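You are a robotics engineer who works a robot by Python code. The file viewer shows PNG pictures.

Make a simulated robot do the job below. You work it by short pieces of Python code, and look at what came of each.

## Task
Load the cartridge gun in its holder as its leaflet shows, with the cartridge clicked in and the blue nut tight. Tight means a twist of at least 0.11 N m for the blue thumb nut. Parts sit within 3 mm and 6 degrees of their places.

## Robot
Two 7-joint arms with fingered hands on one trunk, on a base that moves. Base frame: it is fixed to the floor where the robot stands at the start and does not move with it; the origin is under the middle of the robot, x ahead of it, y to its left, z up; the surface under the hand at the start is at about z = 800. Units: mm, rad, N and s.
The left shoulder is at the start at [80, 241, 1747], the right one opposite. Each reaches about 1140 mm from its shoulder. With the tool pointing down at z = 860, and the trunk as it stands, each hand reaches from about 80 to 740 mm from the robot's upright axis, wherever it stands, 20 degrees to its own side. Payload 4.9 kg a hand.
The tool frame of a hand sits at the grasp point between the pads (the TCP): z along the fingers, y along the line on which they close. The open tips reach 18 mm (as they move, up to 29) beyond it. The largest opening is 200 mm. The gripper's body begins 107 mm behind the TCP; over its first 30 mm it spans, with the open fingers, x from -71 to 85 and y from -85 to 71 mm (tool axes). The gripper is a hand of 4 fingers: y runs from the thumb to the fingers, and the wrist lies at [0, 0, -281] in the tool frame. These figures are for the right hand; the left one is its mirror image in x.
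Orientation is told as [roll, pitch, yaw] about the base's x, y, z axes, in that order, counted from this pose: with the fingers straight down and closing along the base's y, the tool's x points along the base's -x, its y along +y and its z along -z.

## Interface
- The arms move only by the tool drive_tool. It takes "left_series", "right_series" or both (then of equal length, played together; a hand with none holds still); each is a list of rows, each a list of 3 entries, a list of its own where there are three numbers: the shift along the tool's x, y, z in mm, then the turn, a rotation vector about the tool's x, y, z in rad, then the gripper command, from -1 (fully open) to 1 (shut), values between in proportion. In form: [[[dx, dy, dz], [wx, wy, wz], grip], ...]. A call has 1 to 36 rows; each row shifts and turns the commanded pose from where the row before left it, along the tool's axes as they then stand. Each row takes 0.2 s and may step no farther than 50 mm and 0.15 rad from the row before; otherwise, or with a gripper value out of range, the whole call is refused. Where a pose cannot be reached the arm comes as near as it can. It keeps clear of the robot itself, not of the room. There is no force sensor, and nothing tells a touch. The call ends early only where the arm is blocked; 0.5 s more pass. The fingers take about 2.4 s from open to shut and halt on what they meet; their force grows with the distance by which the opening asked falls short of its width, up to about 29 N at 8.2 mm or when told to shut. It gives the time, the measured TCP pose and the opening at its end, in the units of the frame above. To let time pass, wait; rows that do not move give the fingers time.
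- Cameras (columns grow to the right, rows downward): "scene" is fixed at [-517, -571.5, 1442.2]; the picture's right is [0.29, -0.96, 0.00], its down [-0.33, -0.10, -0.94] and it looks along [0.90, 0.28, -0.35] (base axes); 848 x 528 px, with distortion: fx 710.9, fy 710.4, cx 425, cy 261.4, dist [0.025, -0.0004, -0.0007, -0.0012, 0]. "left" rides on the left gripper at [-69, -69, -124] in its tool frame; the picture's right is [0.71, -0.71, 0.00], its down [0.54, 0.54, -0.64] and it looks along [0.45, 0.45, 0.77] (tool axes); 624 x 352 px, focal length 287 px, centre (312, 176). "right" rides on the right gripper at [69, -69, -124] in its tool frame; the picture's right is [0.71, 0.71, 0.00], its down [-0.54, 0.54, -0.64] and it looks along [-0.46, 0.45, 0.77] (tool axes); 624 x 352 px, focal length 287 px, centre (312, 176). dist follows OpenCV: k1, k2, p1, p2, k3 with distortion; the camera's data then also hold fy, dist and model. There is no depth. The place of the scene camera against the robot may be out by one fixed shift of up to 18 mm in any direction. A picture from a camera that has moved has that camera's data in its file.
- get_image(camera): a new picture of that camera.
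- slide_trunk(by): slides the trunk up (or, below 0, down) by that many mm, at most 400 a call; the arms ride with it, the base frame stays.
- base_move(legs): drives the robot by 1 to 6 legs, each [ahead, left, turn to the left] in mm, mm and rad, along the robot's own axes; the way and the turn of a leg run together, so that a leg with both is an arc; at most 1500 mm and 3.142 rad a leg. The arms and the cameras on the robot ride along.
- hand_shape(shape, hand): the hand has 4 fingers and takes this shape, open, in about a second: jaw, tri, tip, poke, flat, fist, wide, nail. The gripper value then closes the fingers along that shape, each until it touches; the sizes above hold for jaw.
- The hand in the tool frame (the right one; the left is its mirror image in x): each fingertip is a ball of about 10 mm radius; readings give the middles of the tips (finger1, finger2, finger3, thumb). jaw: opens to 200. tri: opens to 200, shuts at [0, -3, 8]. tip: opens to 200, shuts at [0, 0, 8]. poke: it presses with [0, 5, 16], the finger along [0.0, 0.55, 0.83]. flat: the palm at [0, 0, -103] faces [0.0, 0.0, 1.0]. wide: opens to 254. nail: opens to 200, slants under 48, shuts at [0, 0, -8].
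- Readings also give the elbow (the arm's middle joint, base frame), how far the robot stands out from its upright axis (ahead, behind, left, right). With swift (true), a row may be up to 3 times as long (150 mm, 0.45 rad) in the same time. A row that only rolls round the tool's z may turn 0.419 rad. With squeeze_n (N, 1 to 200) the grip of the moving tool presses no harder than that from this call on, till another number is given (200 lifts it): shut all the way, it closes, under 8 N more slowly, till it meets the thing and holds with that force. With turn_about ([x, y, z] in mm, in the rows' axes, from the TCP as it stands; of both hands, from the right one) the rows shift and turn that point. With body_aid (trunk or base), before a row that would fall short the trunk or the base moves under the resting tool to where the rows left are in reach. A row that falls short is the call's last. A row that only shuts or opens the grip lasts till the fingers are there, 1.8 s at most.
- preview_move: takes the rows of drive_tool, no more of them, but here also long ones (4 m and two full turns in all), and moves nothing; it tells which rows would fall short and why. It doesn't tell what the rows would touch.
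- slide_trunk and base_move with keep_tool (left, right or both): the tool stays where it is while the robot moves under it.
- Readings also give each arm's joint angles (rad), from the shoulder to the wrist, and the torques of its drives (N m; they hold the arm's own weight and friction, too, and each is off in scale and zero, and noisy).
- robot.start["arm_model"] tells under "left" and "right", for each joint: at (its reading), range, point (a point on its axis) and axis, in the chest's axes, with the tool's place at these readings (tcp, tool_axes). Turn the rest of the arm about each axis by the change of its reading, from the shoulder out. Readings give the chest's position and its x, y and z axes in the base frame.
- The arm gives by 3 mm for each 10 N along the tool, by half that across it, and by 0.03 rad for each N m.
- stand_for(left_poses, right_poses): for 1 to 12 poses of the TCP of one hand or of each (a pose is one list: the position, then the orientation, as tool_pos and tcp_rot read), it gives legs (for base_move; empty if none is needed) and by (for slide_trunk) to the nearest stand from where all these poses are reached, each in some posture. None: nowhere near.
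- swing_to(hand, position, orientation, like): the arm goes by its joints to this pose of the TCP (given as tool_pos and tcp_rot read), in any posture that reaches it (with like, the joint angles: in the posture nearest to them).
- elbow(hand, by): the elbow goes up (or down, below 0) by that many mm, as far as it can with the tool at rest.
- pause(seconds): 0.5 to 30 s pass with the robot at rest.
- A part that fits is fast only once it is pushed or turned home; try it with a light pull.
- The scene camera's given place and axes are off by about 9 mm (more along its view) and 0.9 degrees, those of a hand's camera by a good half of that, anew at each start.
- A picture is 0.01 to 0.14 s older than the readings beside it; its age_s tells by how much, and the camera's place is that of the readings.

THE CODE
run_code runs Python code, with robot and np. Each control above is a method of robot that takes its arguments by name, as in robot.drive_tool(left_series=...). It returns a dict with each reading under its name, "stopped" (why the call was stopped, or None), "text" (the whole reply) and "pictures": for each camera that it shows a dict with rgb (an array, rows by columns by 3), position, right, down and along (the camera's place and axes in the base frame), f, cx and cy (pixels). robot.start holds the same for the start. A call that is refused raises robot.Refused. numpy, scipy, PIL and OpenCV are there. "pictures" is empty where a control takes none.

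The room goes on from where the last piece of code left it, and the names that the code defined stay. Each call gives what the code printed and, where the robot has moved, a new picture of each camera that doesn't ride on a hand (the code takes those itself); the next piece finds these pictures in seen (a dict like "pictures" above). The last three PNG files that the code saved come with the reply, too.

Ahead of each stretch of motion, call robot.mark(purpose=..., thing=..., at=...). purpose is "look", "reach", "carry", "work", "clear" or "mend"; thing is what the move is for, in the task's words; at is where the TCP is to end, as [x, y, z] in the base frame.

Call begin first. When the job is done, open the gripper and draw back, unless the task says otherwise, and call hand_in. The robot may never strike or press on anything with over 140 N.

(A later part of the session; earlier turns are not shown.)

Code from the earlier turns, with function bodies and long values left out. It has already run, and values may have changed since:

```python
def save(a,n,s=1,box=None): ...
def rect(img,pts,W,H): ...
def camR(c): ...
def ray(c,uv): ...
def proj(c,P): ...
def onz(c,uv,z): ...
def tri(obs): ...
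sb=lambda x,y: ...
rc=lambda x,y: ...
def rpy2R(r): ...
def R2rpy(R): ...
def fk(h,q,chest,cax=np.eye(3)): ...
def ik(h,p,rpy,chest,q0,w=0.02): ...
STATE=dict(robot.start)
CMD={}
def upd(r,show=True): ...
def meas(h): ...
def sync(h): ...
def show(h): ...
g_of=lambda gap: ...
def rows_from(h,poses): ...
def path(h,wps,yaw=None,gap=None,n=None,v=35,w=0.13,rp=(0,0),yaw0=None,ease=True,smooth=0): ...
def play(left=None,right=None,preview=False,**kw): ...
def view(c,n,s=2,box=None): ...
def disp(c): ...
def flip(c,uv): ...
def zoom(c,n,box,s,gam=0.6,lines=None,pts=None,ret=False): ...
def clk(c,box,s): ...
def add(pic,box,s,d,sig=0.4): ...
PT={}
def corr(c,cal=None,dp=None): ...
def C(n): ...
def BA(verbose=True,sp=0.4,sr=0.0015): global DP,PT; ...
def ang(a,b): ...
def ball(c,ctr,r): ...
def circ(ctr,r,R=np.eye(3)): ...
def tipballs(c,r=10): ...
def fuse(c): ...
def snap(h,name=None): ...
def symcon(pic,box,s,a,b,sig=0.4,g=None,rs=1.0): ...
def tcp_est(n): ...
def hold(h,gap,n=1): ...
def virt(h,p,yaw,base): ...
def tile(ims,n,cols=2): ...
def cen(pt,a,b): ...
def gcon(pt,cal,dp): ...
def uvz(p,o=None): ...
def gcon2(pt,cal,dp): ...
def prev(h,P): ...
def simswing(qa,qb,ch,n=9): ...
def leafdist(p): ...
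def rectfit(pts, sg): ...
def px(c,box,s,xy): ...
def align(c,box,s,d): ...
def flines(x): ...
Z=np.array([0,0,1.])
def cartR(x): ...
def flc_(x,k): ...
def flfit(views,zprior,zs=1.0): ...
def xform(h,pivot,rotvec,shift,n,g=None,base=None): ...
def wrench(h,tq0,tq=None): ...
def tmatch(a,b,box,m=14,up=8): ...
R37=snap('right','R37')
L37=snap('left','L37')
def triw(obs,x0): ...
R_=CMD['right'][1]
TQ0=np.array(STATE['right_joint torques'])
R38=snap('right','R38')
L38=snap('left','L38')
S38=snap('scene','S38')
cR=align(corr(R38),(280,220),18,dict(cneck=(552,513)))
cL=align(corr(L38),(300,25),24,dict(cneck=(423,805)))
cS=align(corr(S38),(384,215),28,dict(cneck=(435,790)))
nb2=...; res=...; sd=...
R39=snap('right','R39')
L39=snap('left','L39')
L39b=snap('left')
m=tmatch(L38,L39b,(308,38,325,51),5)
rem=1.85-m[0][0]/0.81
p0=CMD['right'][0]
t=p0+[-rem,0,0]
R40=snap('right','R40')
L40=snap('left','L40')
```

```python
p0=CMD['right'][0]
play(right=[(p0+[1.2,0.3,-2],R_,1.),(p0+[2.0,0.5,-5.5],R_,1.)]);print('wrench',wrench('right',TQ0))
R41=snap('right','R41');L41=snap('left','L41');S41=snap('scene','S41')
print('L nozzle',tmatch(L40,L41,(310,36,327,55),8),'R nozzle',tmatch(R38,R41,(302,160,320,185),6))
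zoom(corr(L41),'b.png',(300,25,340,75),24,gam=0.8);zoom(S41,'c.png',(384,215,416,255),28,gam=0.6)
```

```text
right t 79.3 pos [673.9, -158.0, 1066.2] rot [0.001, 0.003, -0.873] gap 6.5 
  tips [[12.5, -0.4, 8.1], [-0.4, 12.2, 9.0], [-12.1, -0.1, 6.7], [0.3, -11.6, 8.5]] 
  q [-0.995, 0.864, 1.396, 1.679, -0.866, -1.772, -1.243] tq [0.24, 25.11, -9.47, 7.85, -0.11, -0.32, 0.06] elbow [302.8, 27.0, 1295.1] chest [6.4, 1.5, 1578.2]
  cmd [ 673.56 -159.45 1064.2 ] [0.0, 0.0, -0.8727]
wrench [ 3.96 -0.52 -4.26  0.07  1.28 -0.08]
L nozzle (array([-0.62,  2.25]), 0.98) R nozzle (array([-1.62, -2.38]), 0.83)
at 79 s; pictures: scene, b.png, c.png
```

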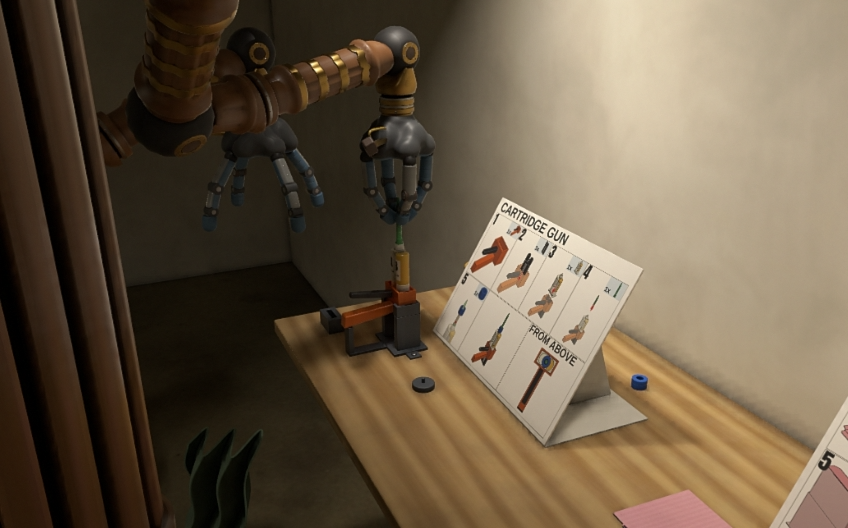

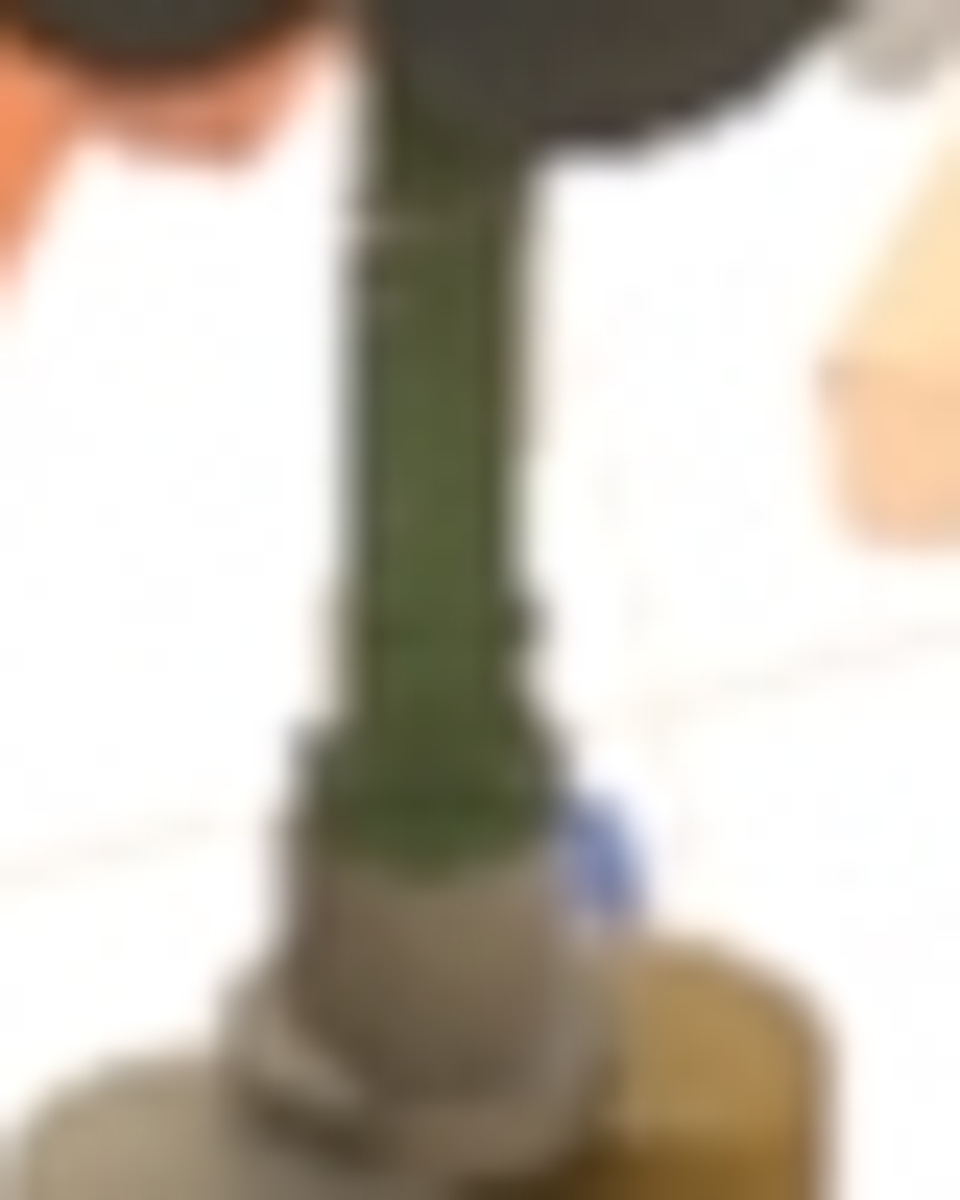

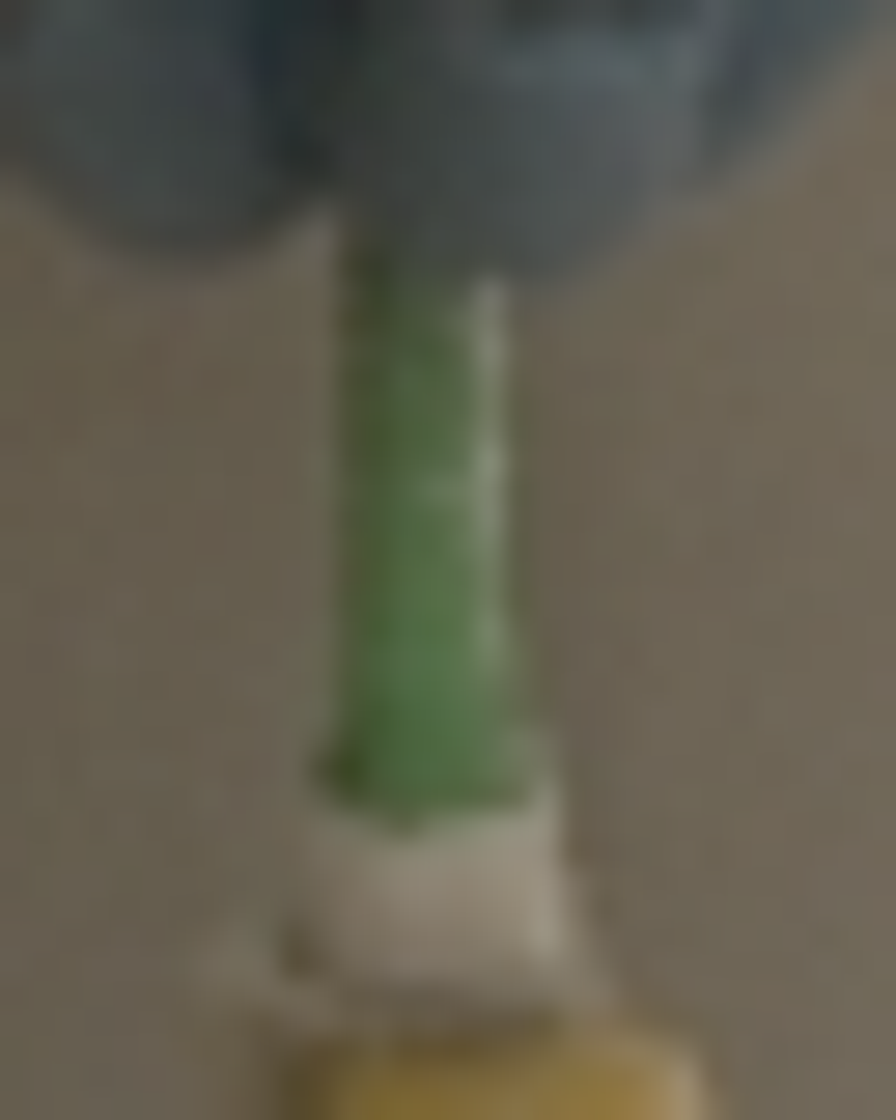

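```python
robot.mark(purpose='clear',thing='green nozzle',at=[673.5,-158,1135])
play(right=hold('right',60));R42=snap('right','R42')
p0=CMD['right'][0]
play(right=path('right',[p0+[0,0,72]],n=4,gap=70));R43=snap('right','R43');L43=snap('left','L43');S43=snap('scene','S43')
tile([zoom(R42,None,(270,140,355,300),7,gam=0.6,ret=True),zoom(R43,None,(270,180,355,340),7,gam=0.6,ret=True)],'a.png')
tile([zoom(L43,None,(295,0,345,80),12,gam=0.8,ret=True),zoom(S43,None,(375,180,425,260),12,gam=0.6,ret=True)],'b.png')
zoom(S43,'c.png',(530,330,680,455),10,gam=0.8)
```

```text
right t 81.0 pos [674.5, -159.0, 1062.8] rot [0.0, 0.003, -0.874] gap 58.7 
  tips [[39.3, 0.3, 8.3], [-0.7, 40.4, 7.9], [-39.6, -0.1, 7.9], [-0.1, -40.0, 7.8]] 
  q [-0.995, 0.862, 1.4, 1.677, -0.864, -1.77, -1.241] tq [-0.03, 26.99, -11.09, 9.76, -0.02, -0.15, 0.01] elbow [299.9, 25.4, 1291.0] chest [6.8, 1.4, 1578.0]
  cmd [ 673.56 -159.45 1064.2 ] [0.0, 0.0, -0.8727]
right t 82.3 pos [674.1, -157.8, 1135.0] rot [0.002, 0.003, -0.874] gap 69.2 
  tips [[43.7, 0.0, 8.0], [0.2, 43.4, 8.7], [-45.2, 0.4, 8.7], [-0.3, -44.8, 8.1]] 
  q [-0.997, 1.025, 1.426, 1.752, -1.04, -1.787, -1.353] tq [0.35, 28.73, -12.82, 7.62, -0.13, -0.2, 0.05] elbow [322.9, 58.3, 1349.1] chest [6.8, 1.8, 1578.3]
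  cmd [ 673.56 -159.45 1136.2 ] [0.0, 0.0, -0.8727]
at 82 s; pictures: scene, a.png, b.png, c.png
```

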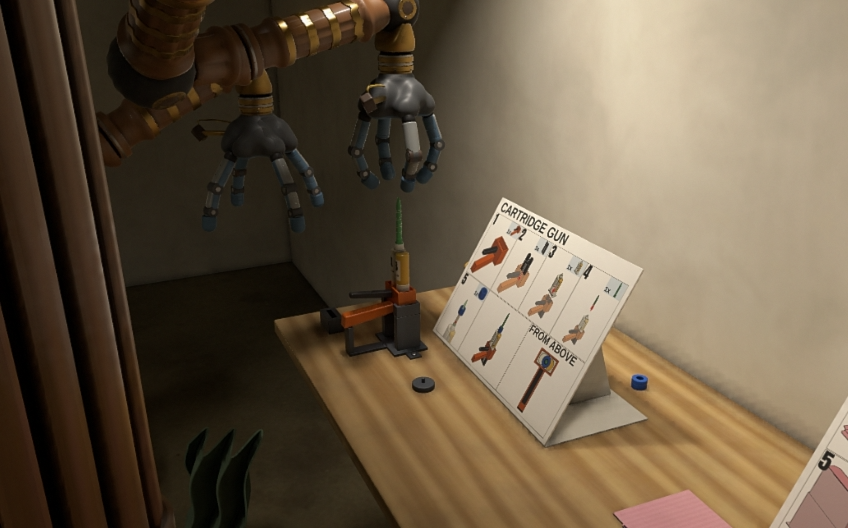

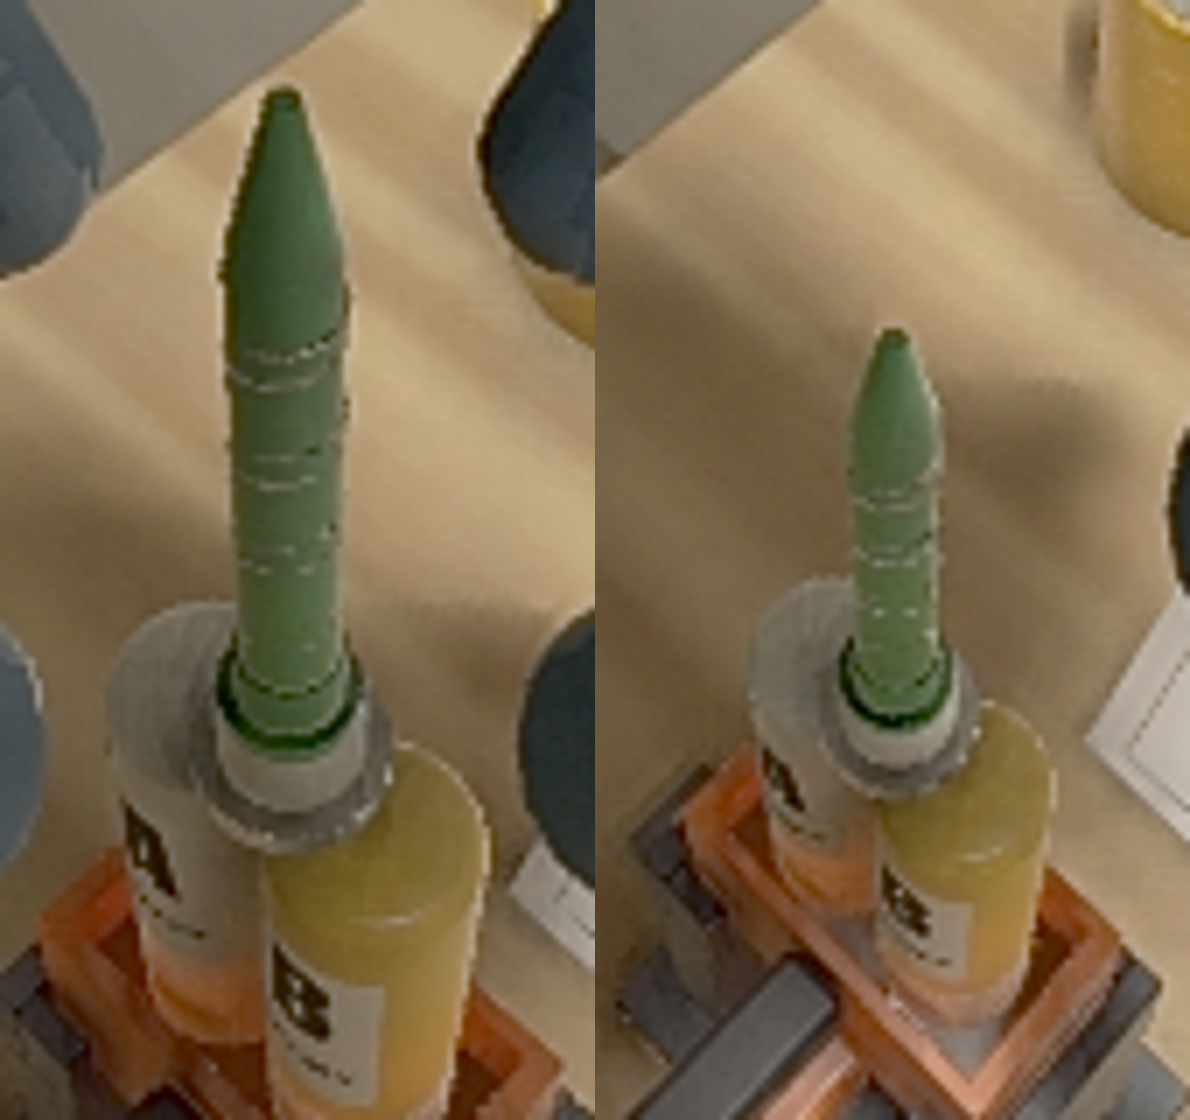

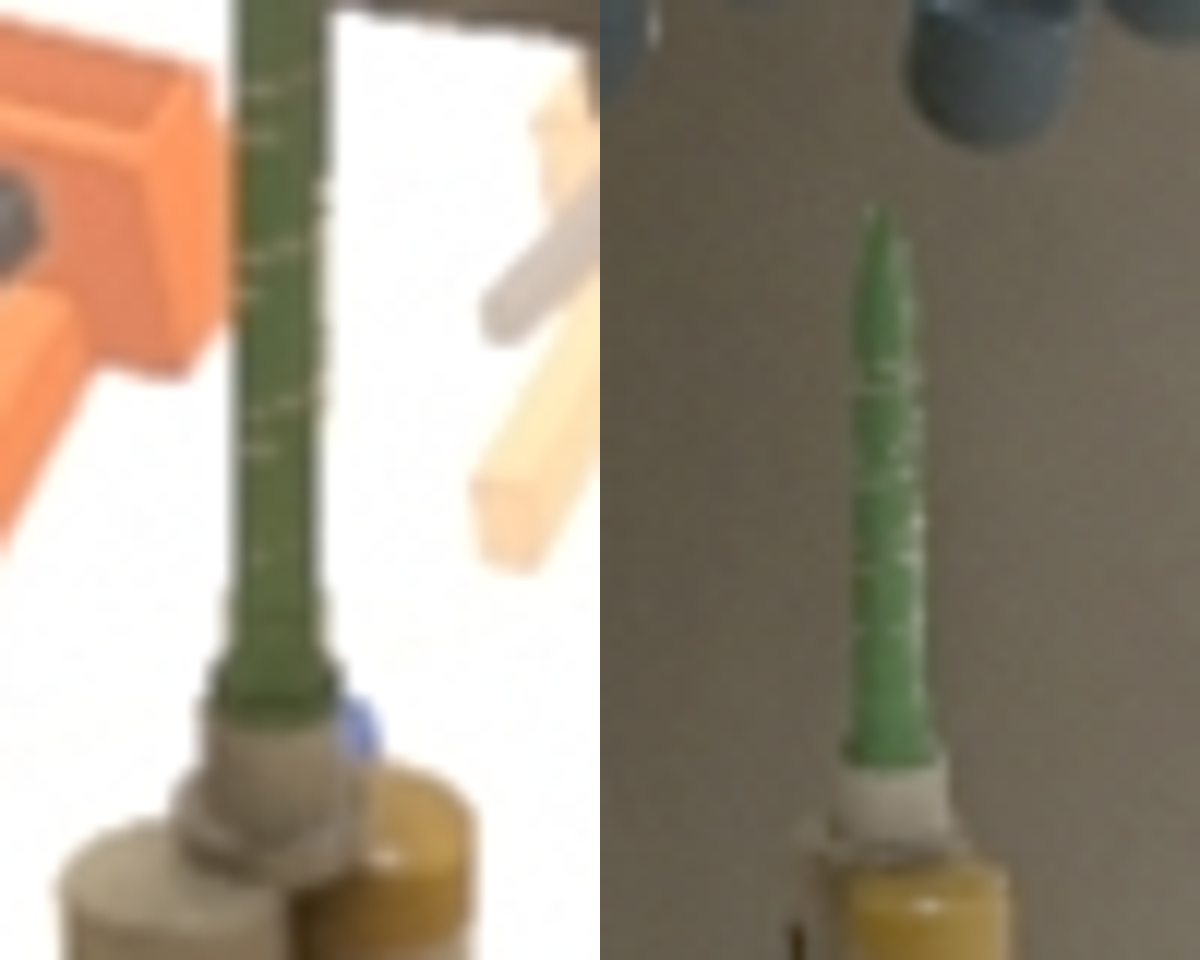

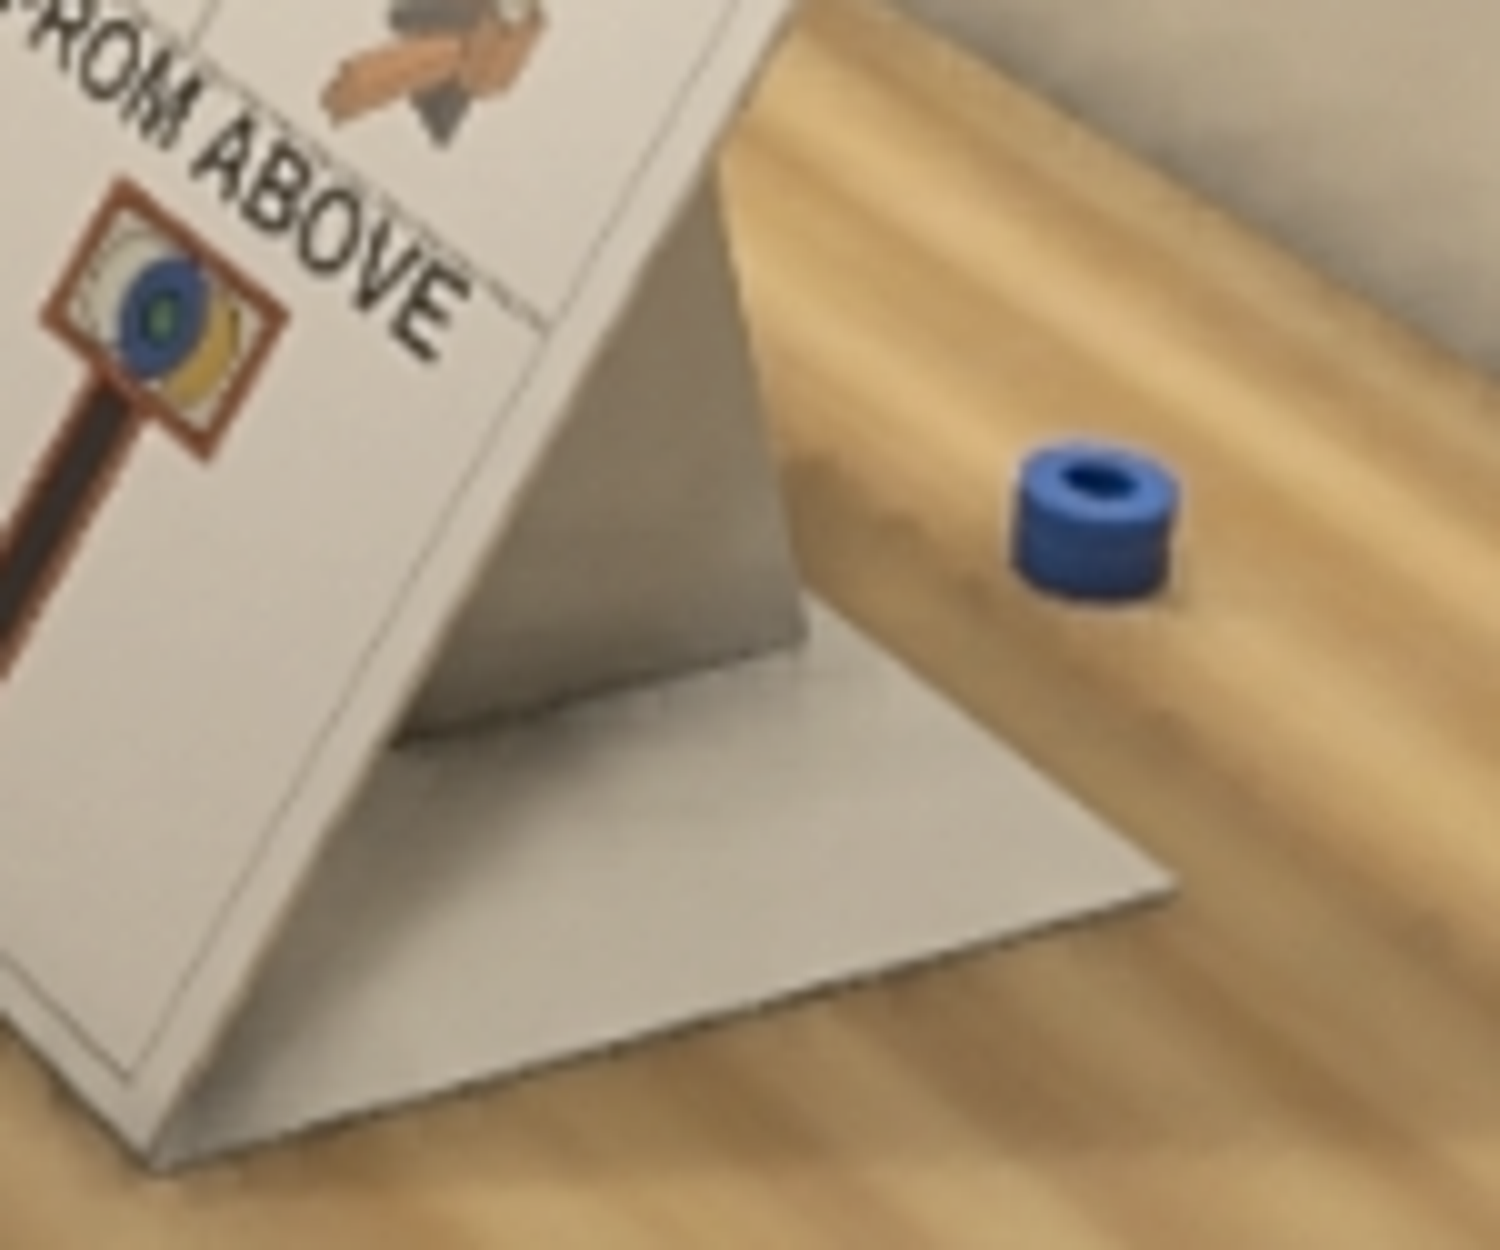

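```python
c=snap('scene','S44');view(c,'a.png',2)
zoom(c,'b.png',(530,330,660,460),9,gam=0.8)
r=snap('right','R44');view(r,'c.png',2)
print(STATE.keys())
for k,v in STATE.items():
    if k not in('text','pictures'):print(k,v)
```

```text
dict_keys(['stopped', 'text', 't', 'left_tool_pos', 'left_tcp_rot', 'left_finger_gap', 'left_shape', 'left_fingertips', 'left_joint angles', 'left_joint torques', 'left_elbow', 'right_tool_pos', 'right_tcp_rot', 'right_finger_gap', 'right_shape', 'right_fingertips', 'right_joint angles', 'right_joint torques', 'right_elbow', 'trunk travel left (down, up)', 'robot x, y, heading', 'stands out', 'chest position', 'chest axes', 'pictures', 'arm_model', "left joints allow a turn about the tool's z of", "right joints allow a turn about the tool's z of", 'right hand out of reach, approached as far as the arm can'])
stopped None
t 82.3
left_tool_pos [628.0, 87.7, 1063.2]
left_tcp_rot [0.005, 0.0, 2.585]
left_finger_gap 199.9
left_shape jaw
left_fingertips [[-108.4, 0.4, 8.0], [0.3, 110.7, 7.8], [109.8, 0.3, 8.3], [0.6, -110.2, 7.4]]
left_joint angles [0.459, 0.518, -0.988, 1.766, 0.478, -2.019, -1.445]
left_joint torques [-2.17, 24.27, 6.69, 10.84, -0.17, -0.04, -0.1]
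left_elbow [313.3, 317.7, 1199.4]
right_tool_pos [674.1, -157.8, 1135.0]
right_tcp_rot [0.002, 0.003, -0.874]
right_finger_gap 69.2
right_shape jaw
right_fingertips [[43.7, 0.0, 8.0], [0.2, 43.4, 8.7], [-45.2, 0.4, 8.7], [-0.3, -44.8, 8.1]]
right_joint angles [-0.997, 1.025, 1.426, 1.752, -1.04, -1.787, -1.353]
right_joint torques [0.35, 28.73, -12.82, 7.62, -0.13, -0.2, 0.05]
right_elbow [322.9, 58.3, 1349.1]
trunk travel left (down, up) [-595.0, 245.0]
robot x, y, heading [0.0, -1.0, -0.001]
stands out [753.0, 300.0, 398.0, 348.0]
chest position [6.8, 1.8, 1578.3]
chest axes [[1.0, 0.0, -0.0044], [0.0, 1.0, -0.0011], [0.0044, 0.0011, 1.0]]
arm_model {'left': {'at': [-0.43337, 0.2611, 0.02566, 1.72683, -0.00698, -1.98549, 1.97659], 'range': [[-1.8675, 1.8675], [-1.15192, 2.16421], [-2.56563, 2.56563], [0.03491, 2.56563], [-2.86234, 2.86234], [-2.00713, 2.00713], [-3.00197, 3.00197]], 'point': [[74.6, 244.7, 110.2], [74.9, 244.4, -0.1], [106.7, 229.6, -129.6], [217.6, 179.3, -421.0], [343.8, 124.8, -404.8], [579.3, 23.7, -290.3], [579.7, 23.5, -360.3]], 'axis': [[-0.0029, 0.002, 1.0], [-0.42, -0.9075, 0.0006], [-0.237, 0.1103, 0.9652], [-0.3974, -0.9176, 0.0073], [-0.8389, 0.3601, -0.4081], [-0.3948, -0.9188, 0.0009], [-0.0048, 0.003, 1.0]], 'slides': [False, False, False, False, False, False, False], 'tcp': [580.7, 22.8, -571.0], 'tool_axes': [[-1.0, 0.0, -0.0048], [0.0, 1.0, -0.003], [0.0048, -0.003, -1.0]]}, 'right': {'at': [-1.36014, -0.68033, 1.38946, 1.96751, 0.68155, -1.76627, -1.39225], 'range': [[-1.8675, 1.8675], [-1.15192, 2.16421], [-2.56563, 2.56563], [0.03491, 2.56563], [-2.86234, 2.86234], [-2.00713, 2.00713], [-3.00197, 3.00197]], 'point': [[74.6, -237.2, 111.2], [74.9, -237.4, 0.8], [57.6, -320.2, -103.3], [58.1, -516.1, -351.0], [196.5, -517.6, -356.2],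 [467.2, -468.6, -300.6], [467.5, -468.8, -370.6]], 'axis': [[0.0029, -0.002, -1.0], [0.9779, -0.2092, 0.0033], [-0.1293, -0.6167, -0.7765], [0.0146, -0.7842, 0.6203], [0.9645, 0.1748, 0.1982], [0.1776, -0.9841, 0.0037], [0.0047, -0.0029, -1.0]], 'slides': [False, False, False, False, False, False, False], 'tcp': [468.5, -469.4, -581.3], 'tool_axes': [[-1.0, 0.0, -0.0047], [0.0, 1.0, -0.0029], [0.0047, -0.0029, -1.0]]}}
left joints allow a turn about the tool's z of [2.094, -4.363]
right joints allow a turn about the tool's z of [4.363, -1.745]
right hand out of reach, approached as far as the arm can row 1
at 82 s; pictures: a.png, b.png, c.png
```

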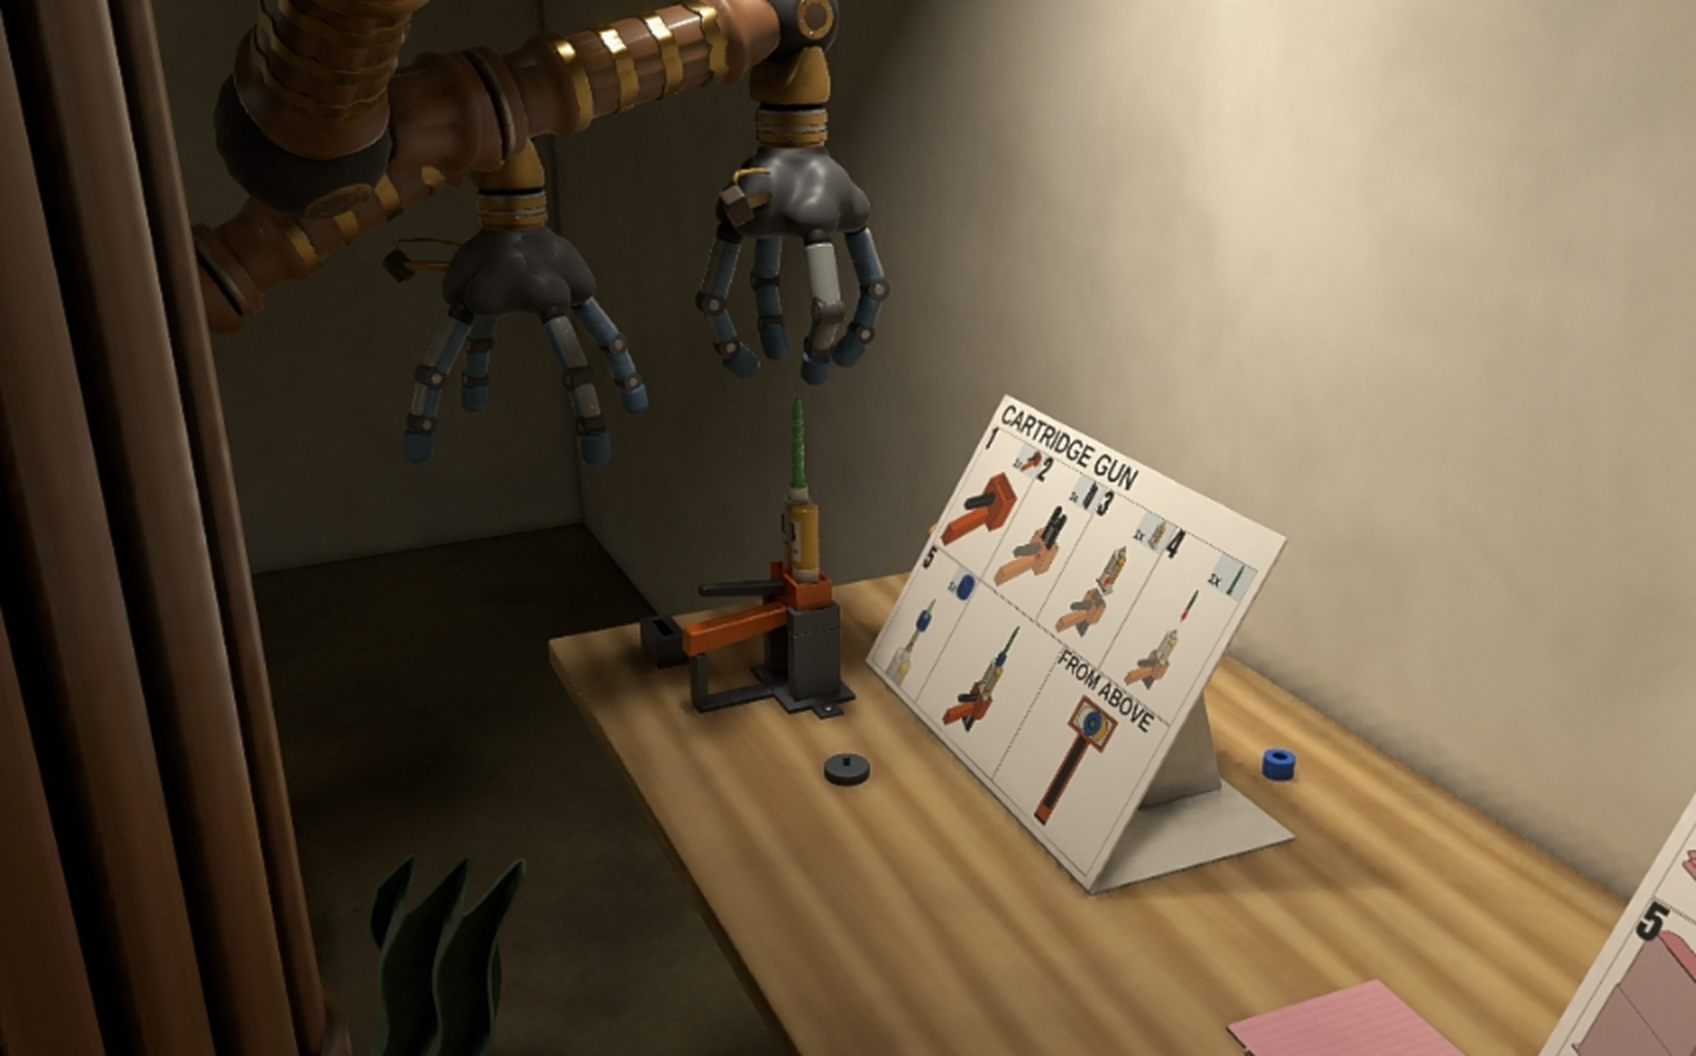

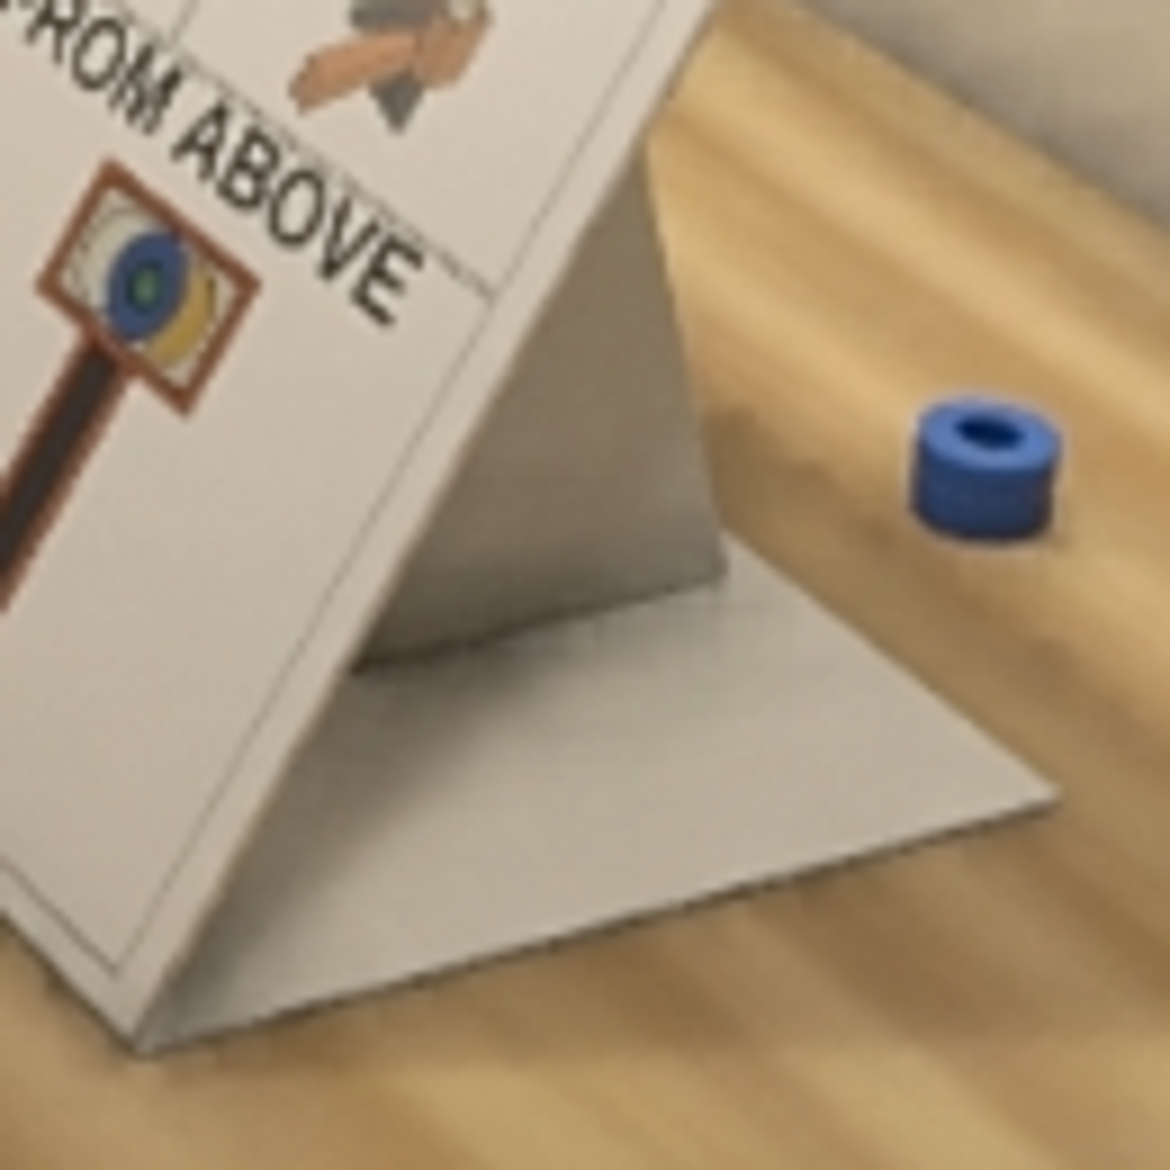

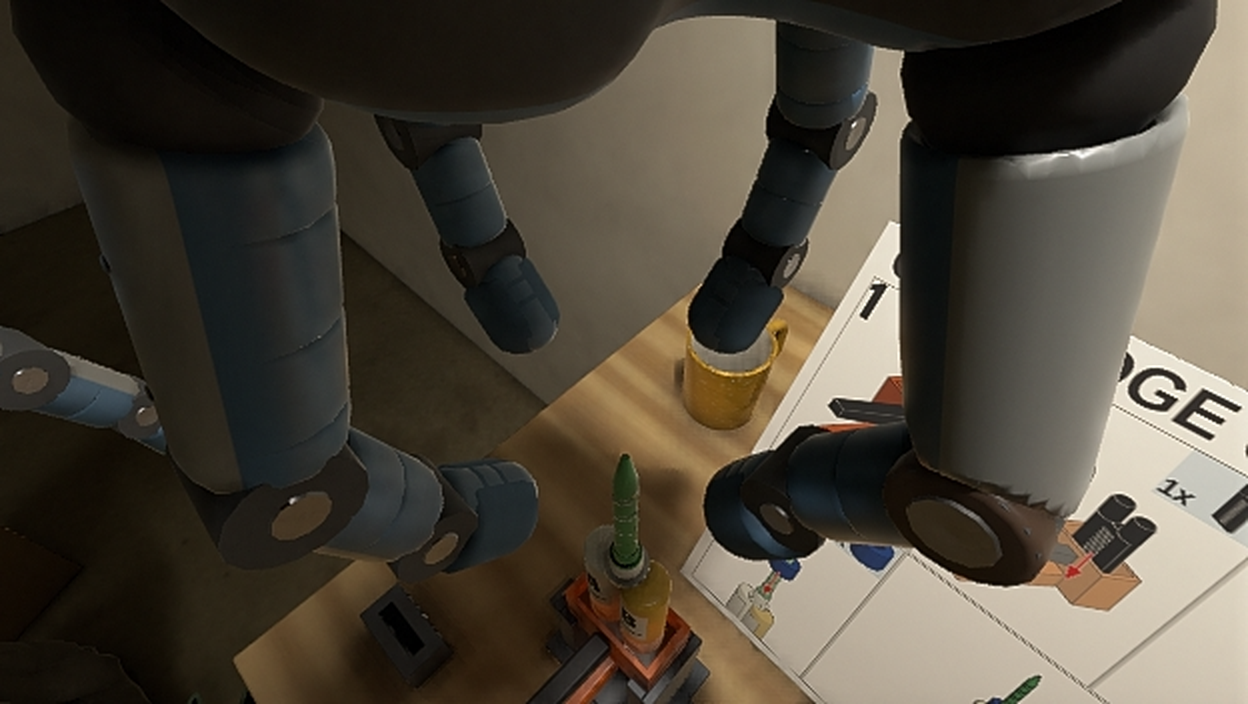

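```python
add('R42',(270,140),7,{'ntip':(283,100)});add('R43',(270,180),7,{'ntip':(298,338)});add('S43',(375,180),12,{'ntip':(280,210)})
cs=C('S44')
import inspect;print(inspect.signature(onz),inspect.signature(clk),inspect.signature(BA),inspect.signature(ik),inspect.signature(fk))
for z in (797.5,):
    print('bottom',onz(cs,(530+1092/10,330+568/10),z))
for z in (815,817,819):
    print('top',z,onz(cs,(530+1098/10,330+480/10),z))
P=path('right',[(652,-590,1136),(646,-618,1090),(646,-618,1000),(638,-609,820)],yaw=-4,gap=50,smooth=2,v=45)
print(len(P));r=play(right=P,preview=True)
print({k:v for k,v in r.items() if k not in('text',)})
```

```text
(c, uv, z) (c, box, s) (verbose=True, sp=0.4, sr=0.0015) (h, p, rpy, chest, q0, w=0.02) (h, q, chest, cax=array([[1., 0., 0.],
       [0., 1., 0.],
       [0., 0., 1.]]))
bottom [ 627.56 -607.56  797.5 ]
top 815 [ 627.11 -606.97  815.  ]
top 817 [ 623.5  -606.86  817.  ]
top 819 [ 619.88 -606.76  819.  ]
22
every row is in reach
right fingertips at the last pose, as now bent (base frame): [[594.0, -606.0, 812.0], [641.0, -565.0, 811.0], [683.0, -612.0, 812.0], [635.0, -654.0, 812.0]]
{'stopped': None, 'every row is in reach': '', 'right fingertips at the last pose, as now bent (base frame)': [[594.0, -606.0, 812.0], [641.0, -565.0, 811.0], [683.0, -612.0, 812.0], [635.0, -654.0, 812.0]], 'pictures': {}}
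at 82 s; pictures: scene
```

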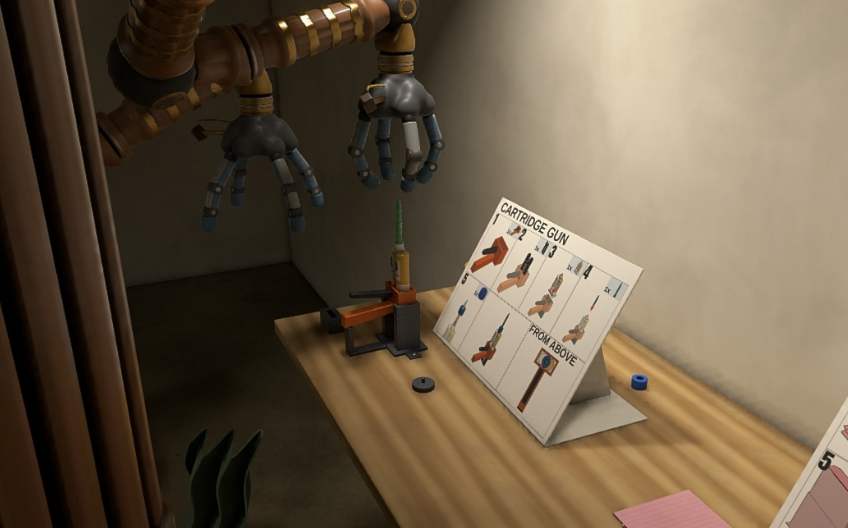

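```python
BR=onz(cs,(1090/2,889/2),799);BL=onz(cs,(866/2,659/2),799);FR=onz(cs,(530+1062/9,330+797/9),799)
e=(BL-BR)/np.linalg.norm(BL-BR);nb=np.array([e[1],-e[0],0])
print(BR,BL,FR,np.degrees(np.arctan2(e[1],e[0])),(FR-BR)@e,(FR-BR)@nb)
def onplane(c,uv,p0,n):
    a=onz(c,uv,0.);b=onz(c,uv,1000.);t=((p0-a)@n)/((b-a)@n);return a+t*(b-a)
TR=onplane(cs,(1286/2,539/2),BR,e);TL=onplane(cs,(1005/2,395/2),BL,e)
print(TR,TL,(TR-BR)@nb,(TL-BR)@nb)
NUT=np.array([627.5,-607.5,797.5]);print('nut',(NUT-BR)@e,(NUT-BR)@nb)
for uv in [(530+790/9,330+0/9),(530+1168/9,330+240/9),(1600/2,885/2)]:
    p=onz(cs,uv,797.5);print(p,(p-BR)@e,(p-BR)@nb)
```

```text
[ 412.81 -475.53  799.  ] [ 741.47 -202.67  799.  ] [ 528.14 -623.01  799.  ] 39.700963529807304 -5.470772757469277 187.14170463405048
[ 509.1  -591.51 1058.69] [ 838.29 -319.29 1058.54] 150.73946640033873 151.57189377957758
nut 80.883556361927 238.67298965526274
[ 843.41 -561.42  797.5 ] 276.4411589168841 341.13665554298325
[ 749.98 -641.76  797.5 ] 153.23734818613354 343.27246424785295
[ 528.02 -841.39  797.5 ] -145.06183367947568 355.0773632483393
at 82 s; pictures: none, as the robot has not moved
```

```python
P=path('right',[(645,-540,1140),(635,-617,1105),(635,-617,1000),(633,-614,880)],yaw=-4.5,gap=50,smooth=2,v=42)
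for p,R,g in P: print(np.round(p),round(float((p-BR)@nb)),round(np.degrees(R2rpy(R)[2])))
robot.mark(purpose='reach',thing='blue nut',at=[628,-608,820])
r=play(right=P)
print(STATE['right_elbow'])
c=snap('right','R45');view(c,'a.png',2)
s=snap('scene','S45');view(s,'b.png',2)
```

```text
[ 672. -174. 1136.] -66 -49
[ 671. -194. 1137.] -52 -48
[ 669. -217. 1137.] -35 -46
[ 667. -244. 1137.] -15 -44
[ 665. -275. 1137.] 6 -42
[ 662. -308. 1138.] 30 -40
[ 660. -343. 1138.] 56 -38
[ 657. -380. 1138.] 83 -35
[ 654. -419. 1138.] 111 -33
[ 651. -459. 1137.] 139 -30
[ 648. -499. 1135.] 168 -27
[ 644. -538. 1132.] 196 -25
[ 640. -577. 1123.] 223 -22
[ 636. -606. 1099.] 243 -19
[ 635. -617. 1064.] 251 -17
[ 635. -617. 1029.] 251 -14
[ 635. -617.  995.] 250 -12
[ 634. -616.  965.] 250 -10
[ 634. -615.  938.] 249 -8
[ 634. -615.  914.] 248 -7
[ 633. -614.  895.] 248 -5
[ 633. -614.  880.] 247 -5
right t 87.8 pos [633.6, -614.3, 881.0] rot [0.004, 0.002, -0.077] gap 50.4 
  tips [[35.4, 0.0, 7.9], [0.3, 35.5, 9.1], [-34.5, -0.7, 8.2], [-0.1, -35.1, 8.7]] 
  q [-0.014, 0.84, 1.426, 1.075, -0.853, -1.347, -2.583] tq [0.28, 31.54, -9.45, 8.77, -0.15, -0.15, 0.06] elbow [419.4, -277.0, 1283.6] chest [7.4, -2.2, 1577.6]
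  cmd [ 633. -614.  880.] [0.0, 0.0, -0.0785]
[419.4, -277.0, 1283.6]
at 88 s; pictures: scene, a.png, b.png
```

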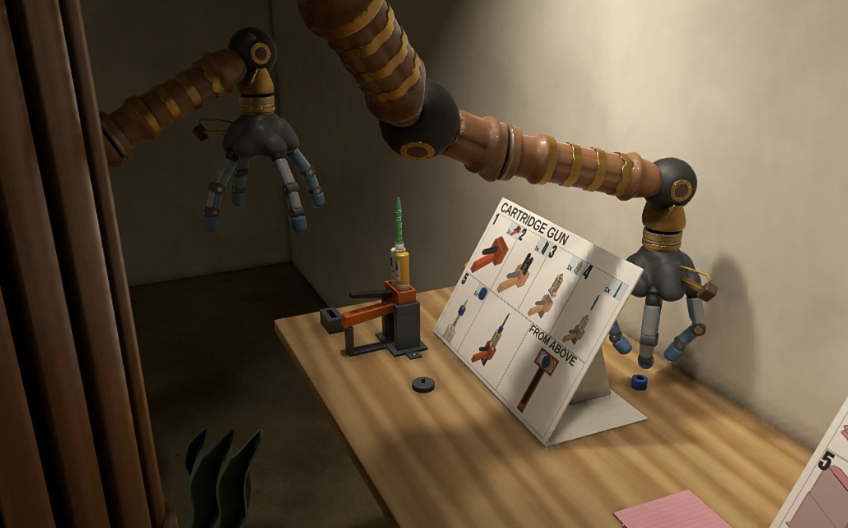

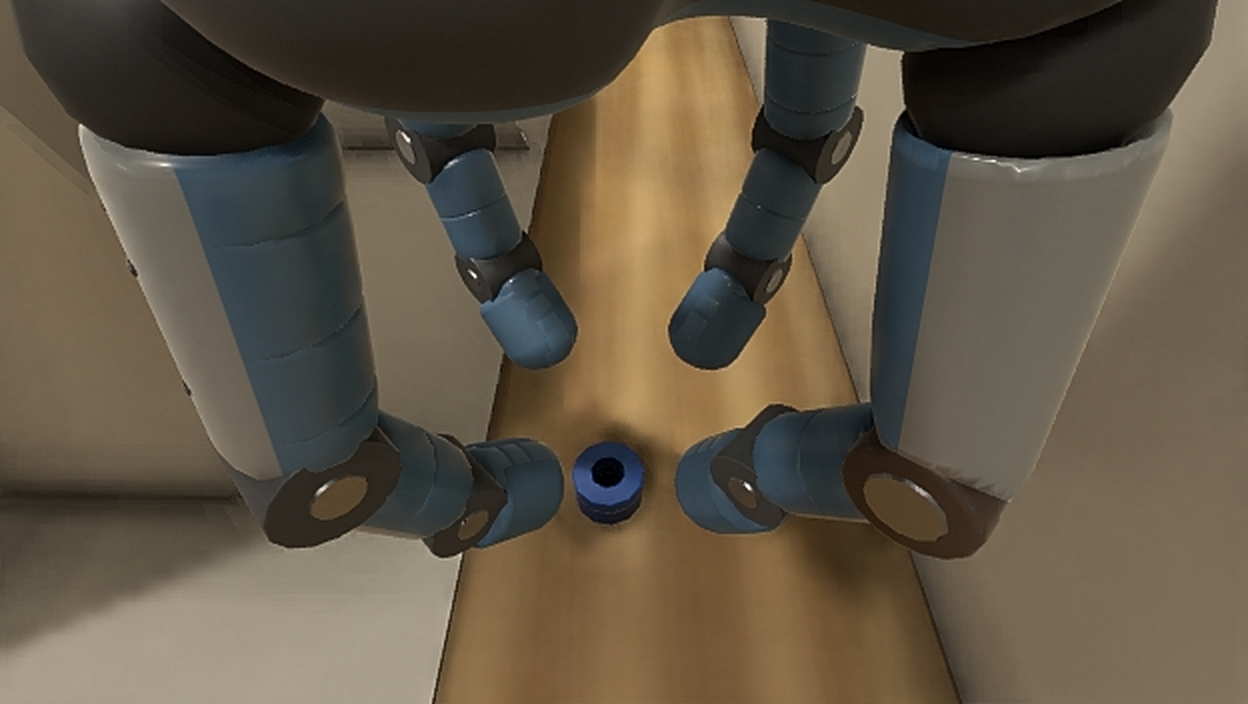

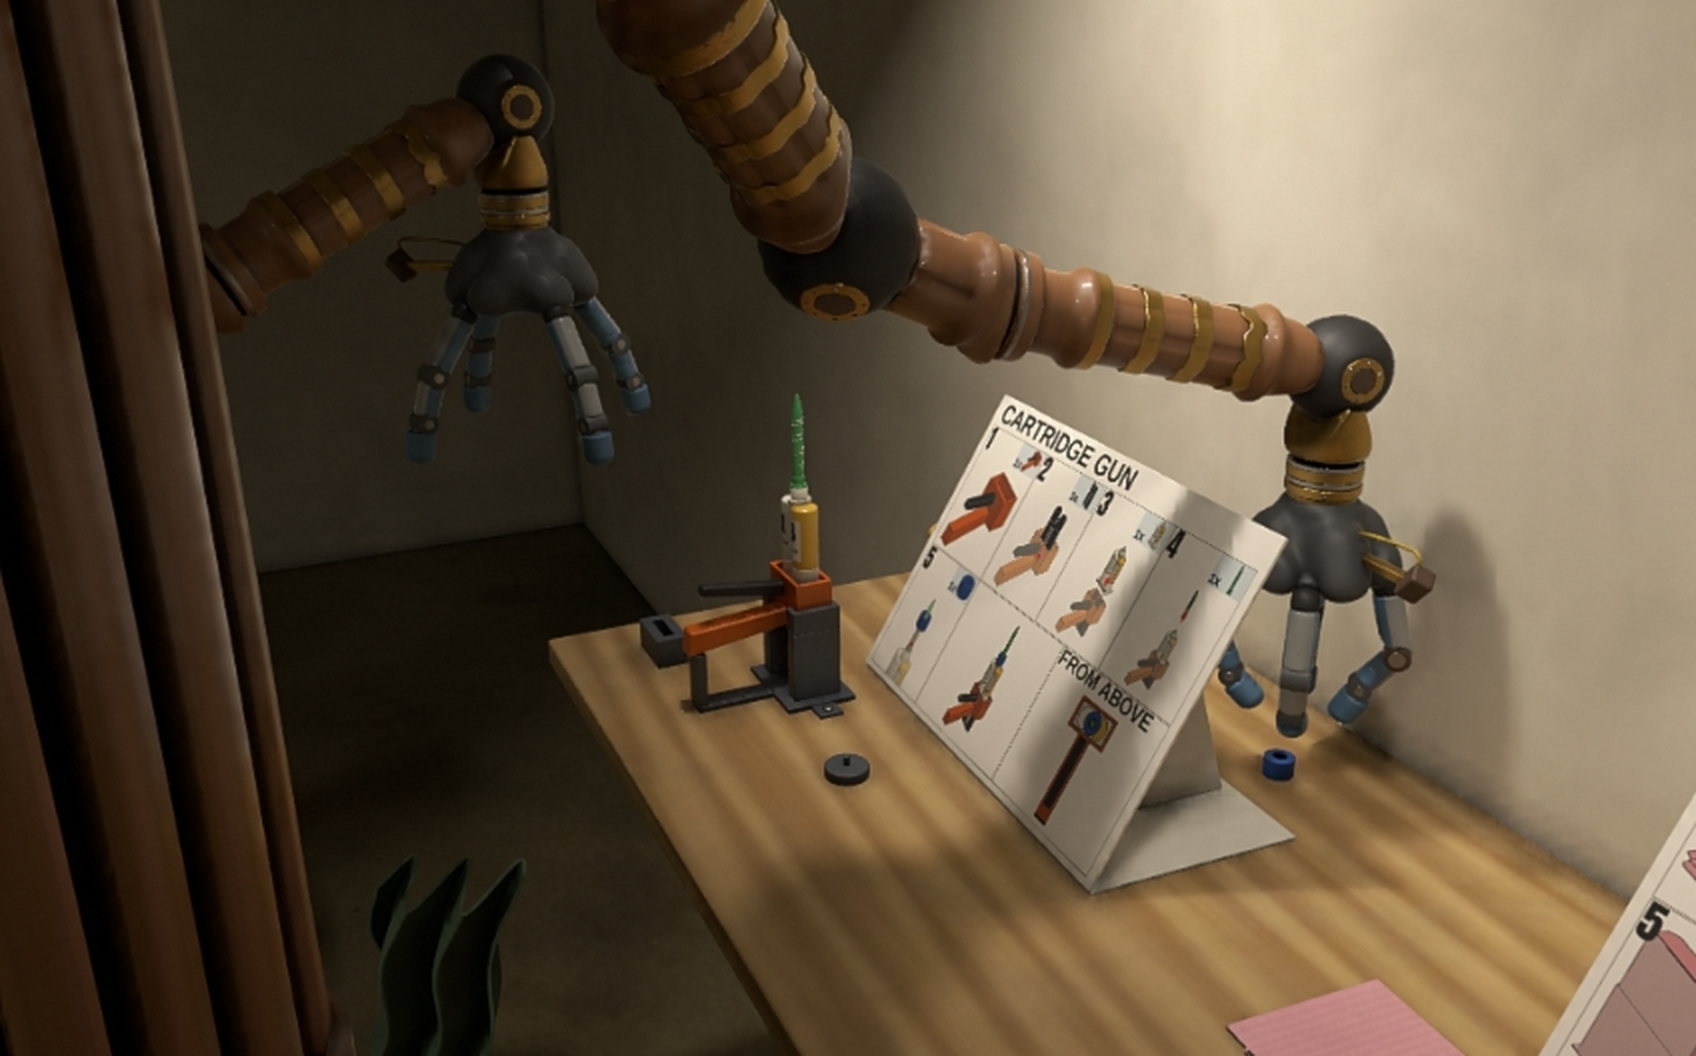

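```python
zoom(c,'a.png',(275,210,335,270),16,gam=0.6)
zoom(s,'b.png',(622,366,656,398),24,gam=0.7)
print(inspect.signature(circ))
```

```text
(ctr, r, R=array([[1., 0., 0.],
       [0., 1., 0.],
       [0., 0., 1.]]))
at 88 s; pictures: a.png, b.png
```

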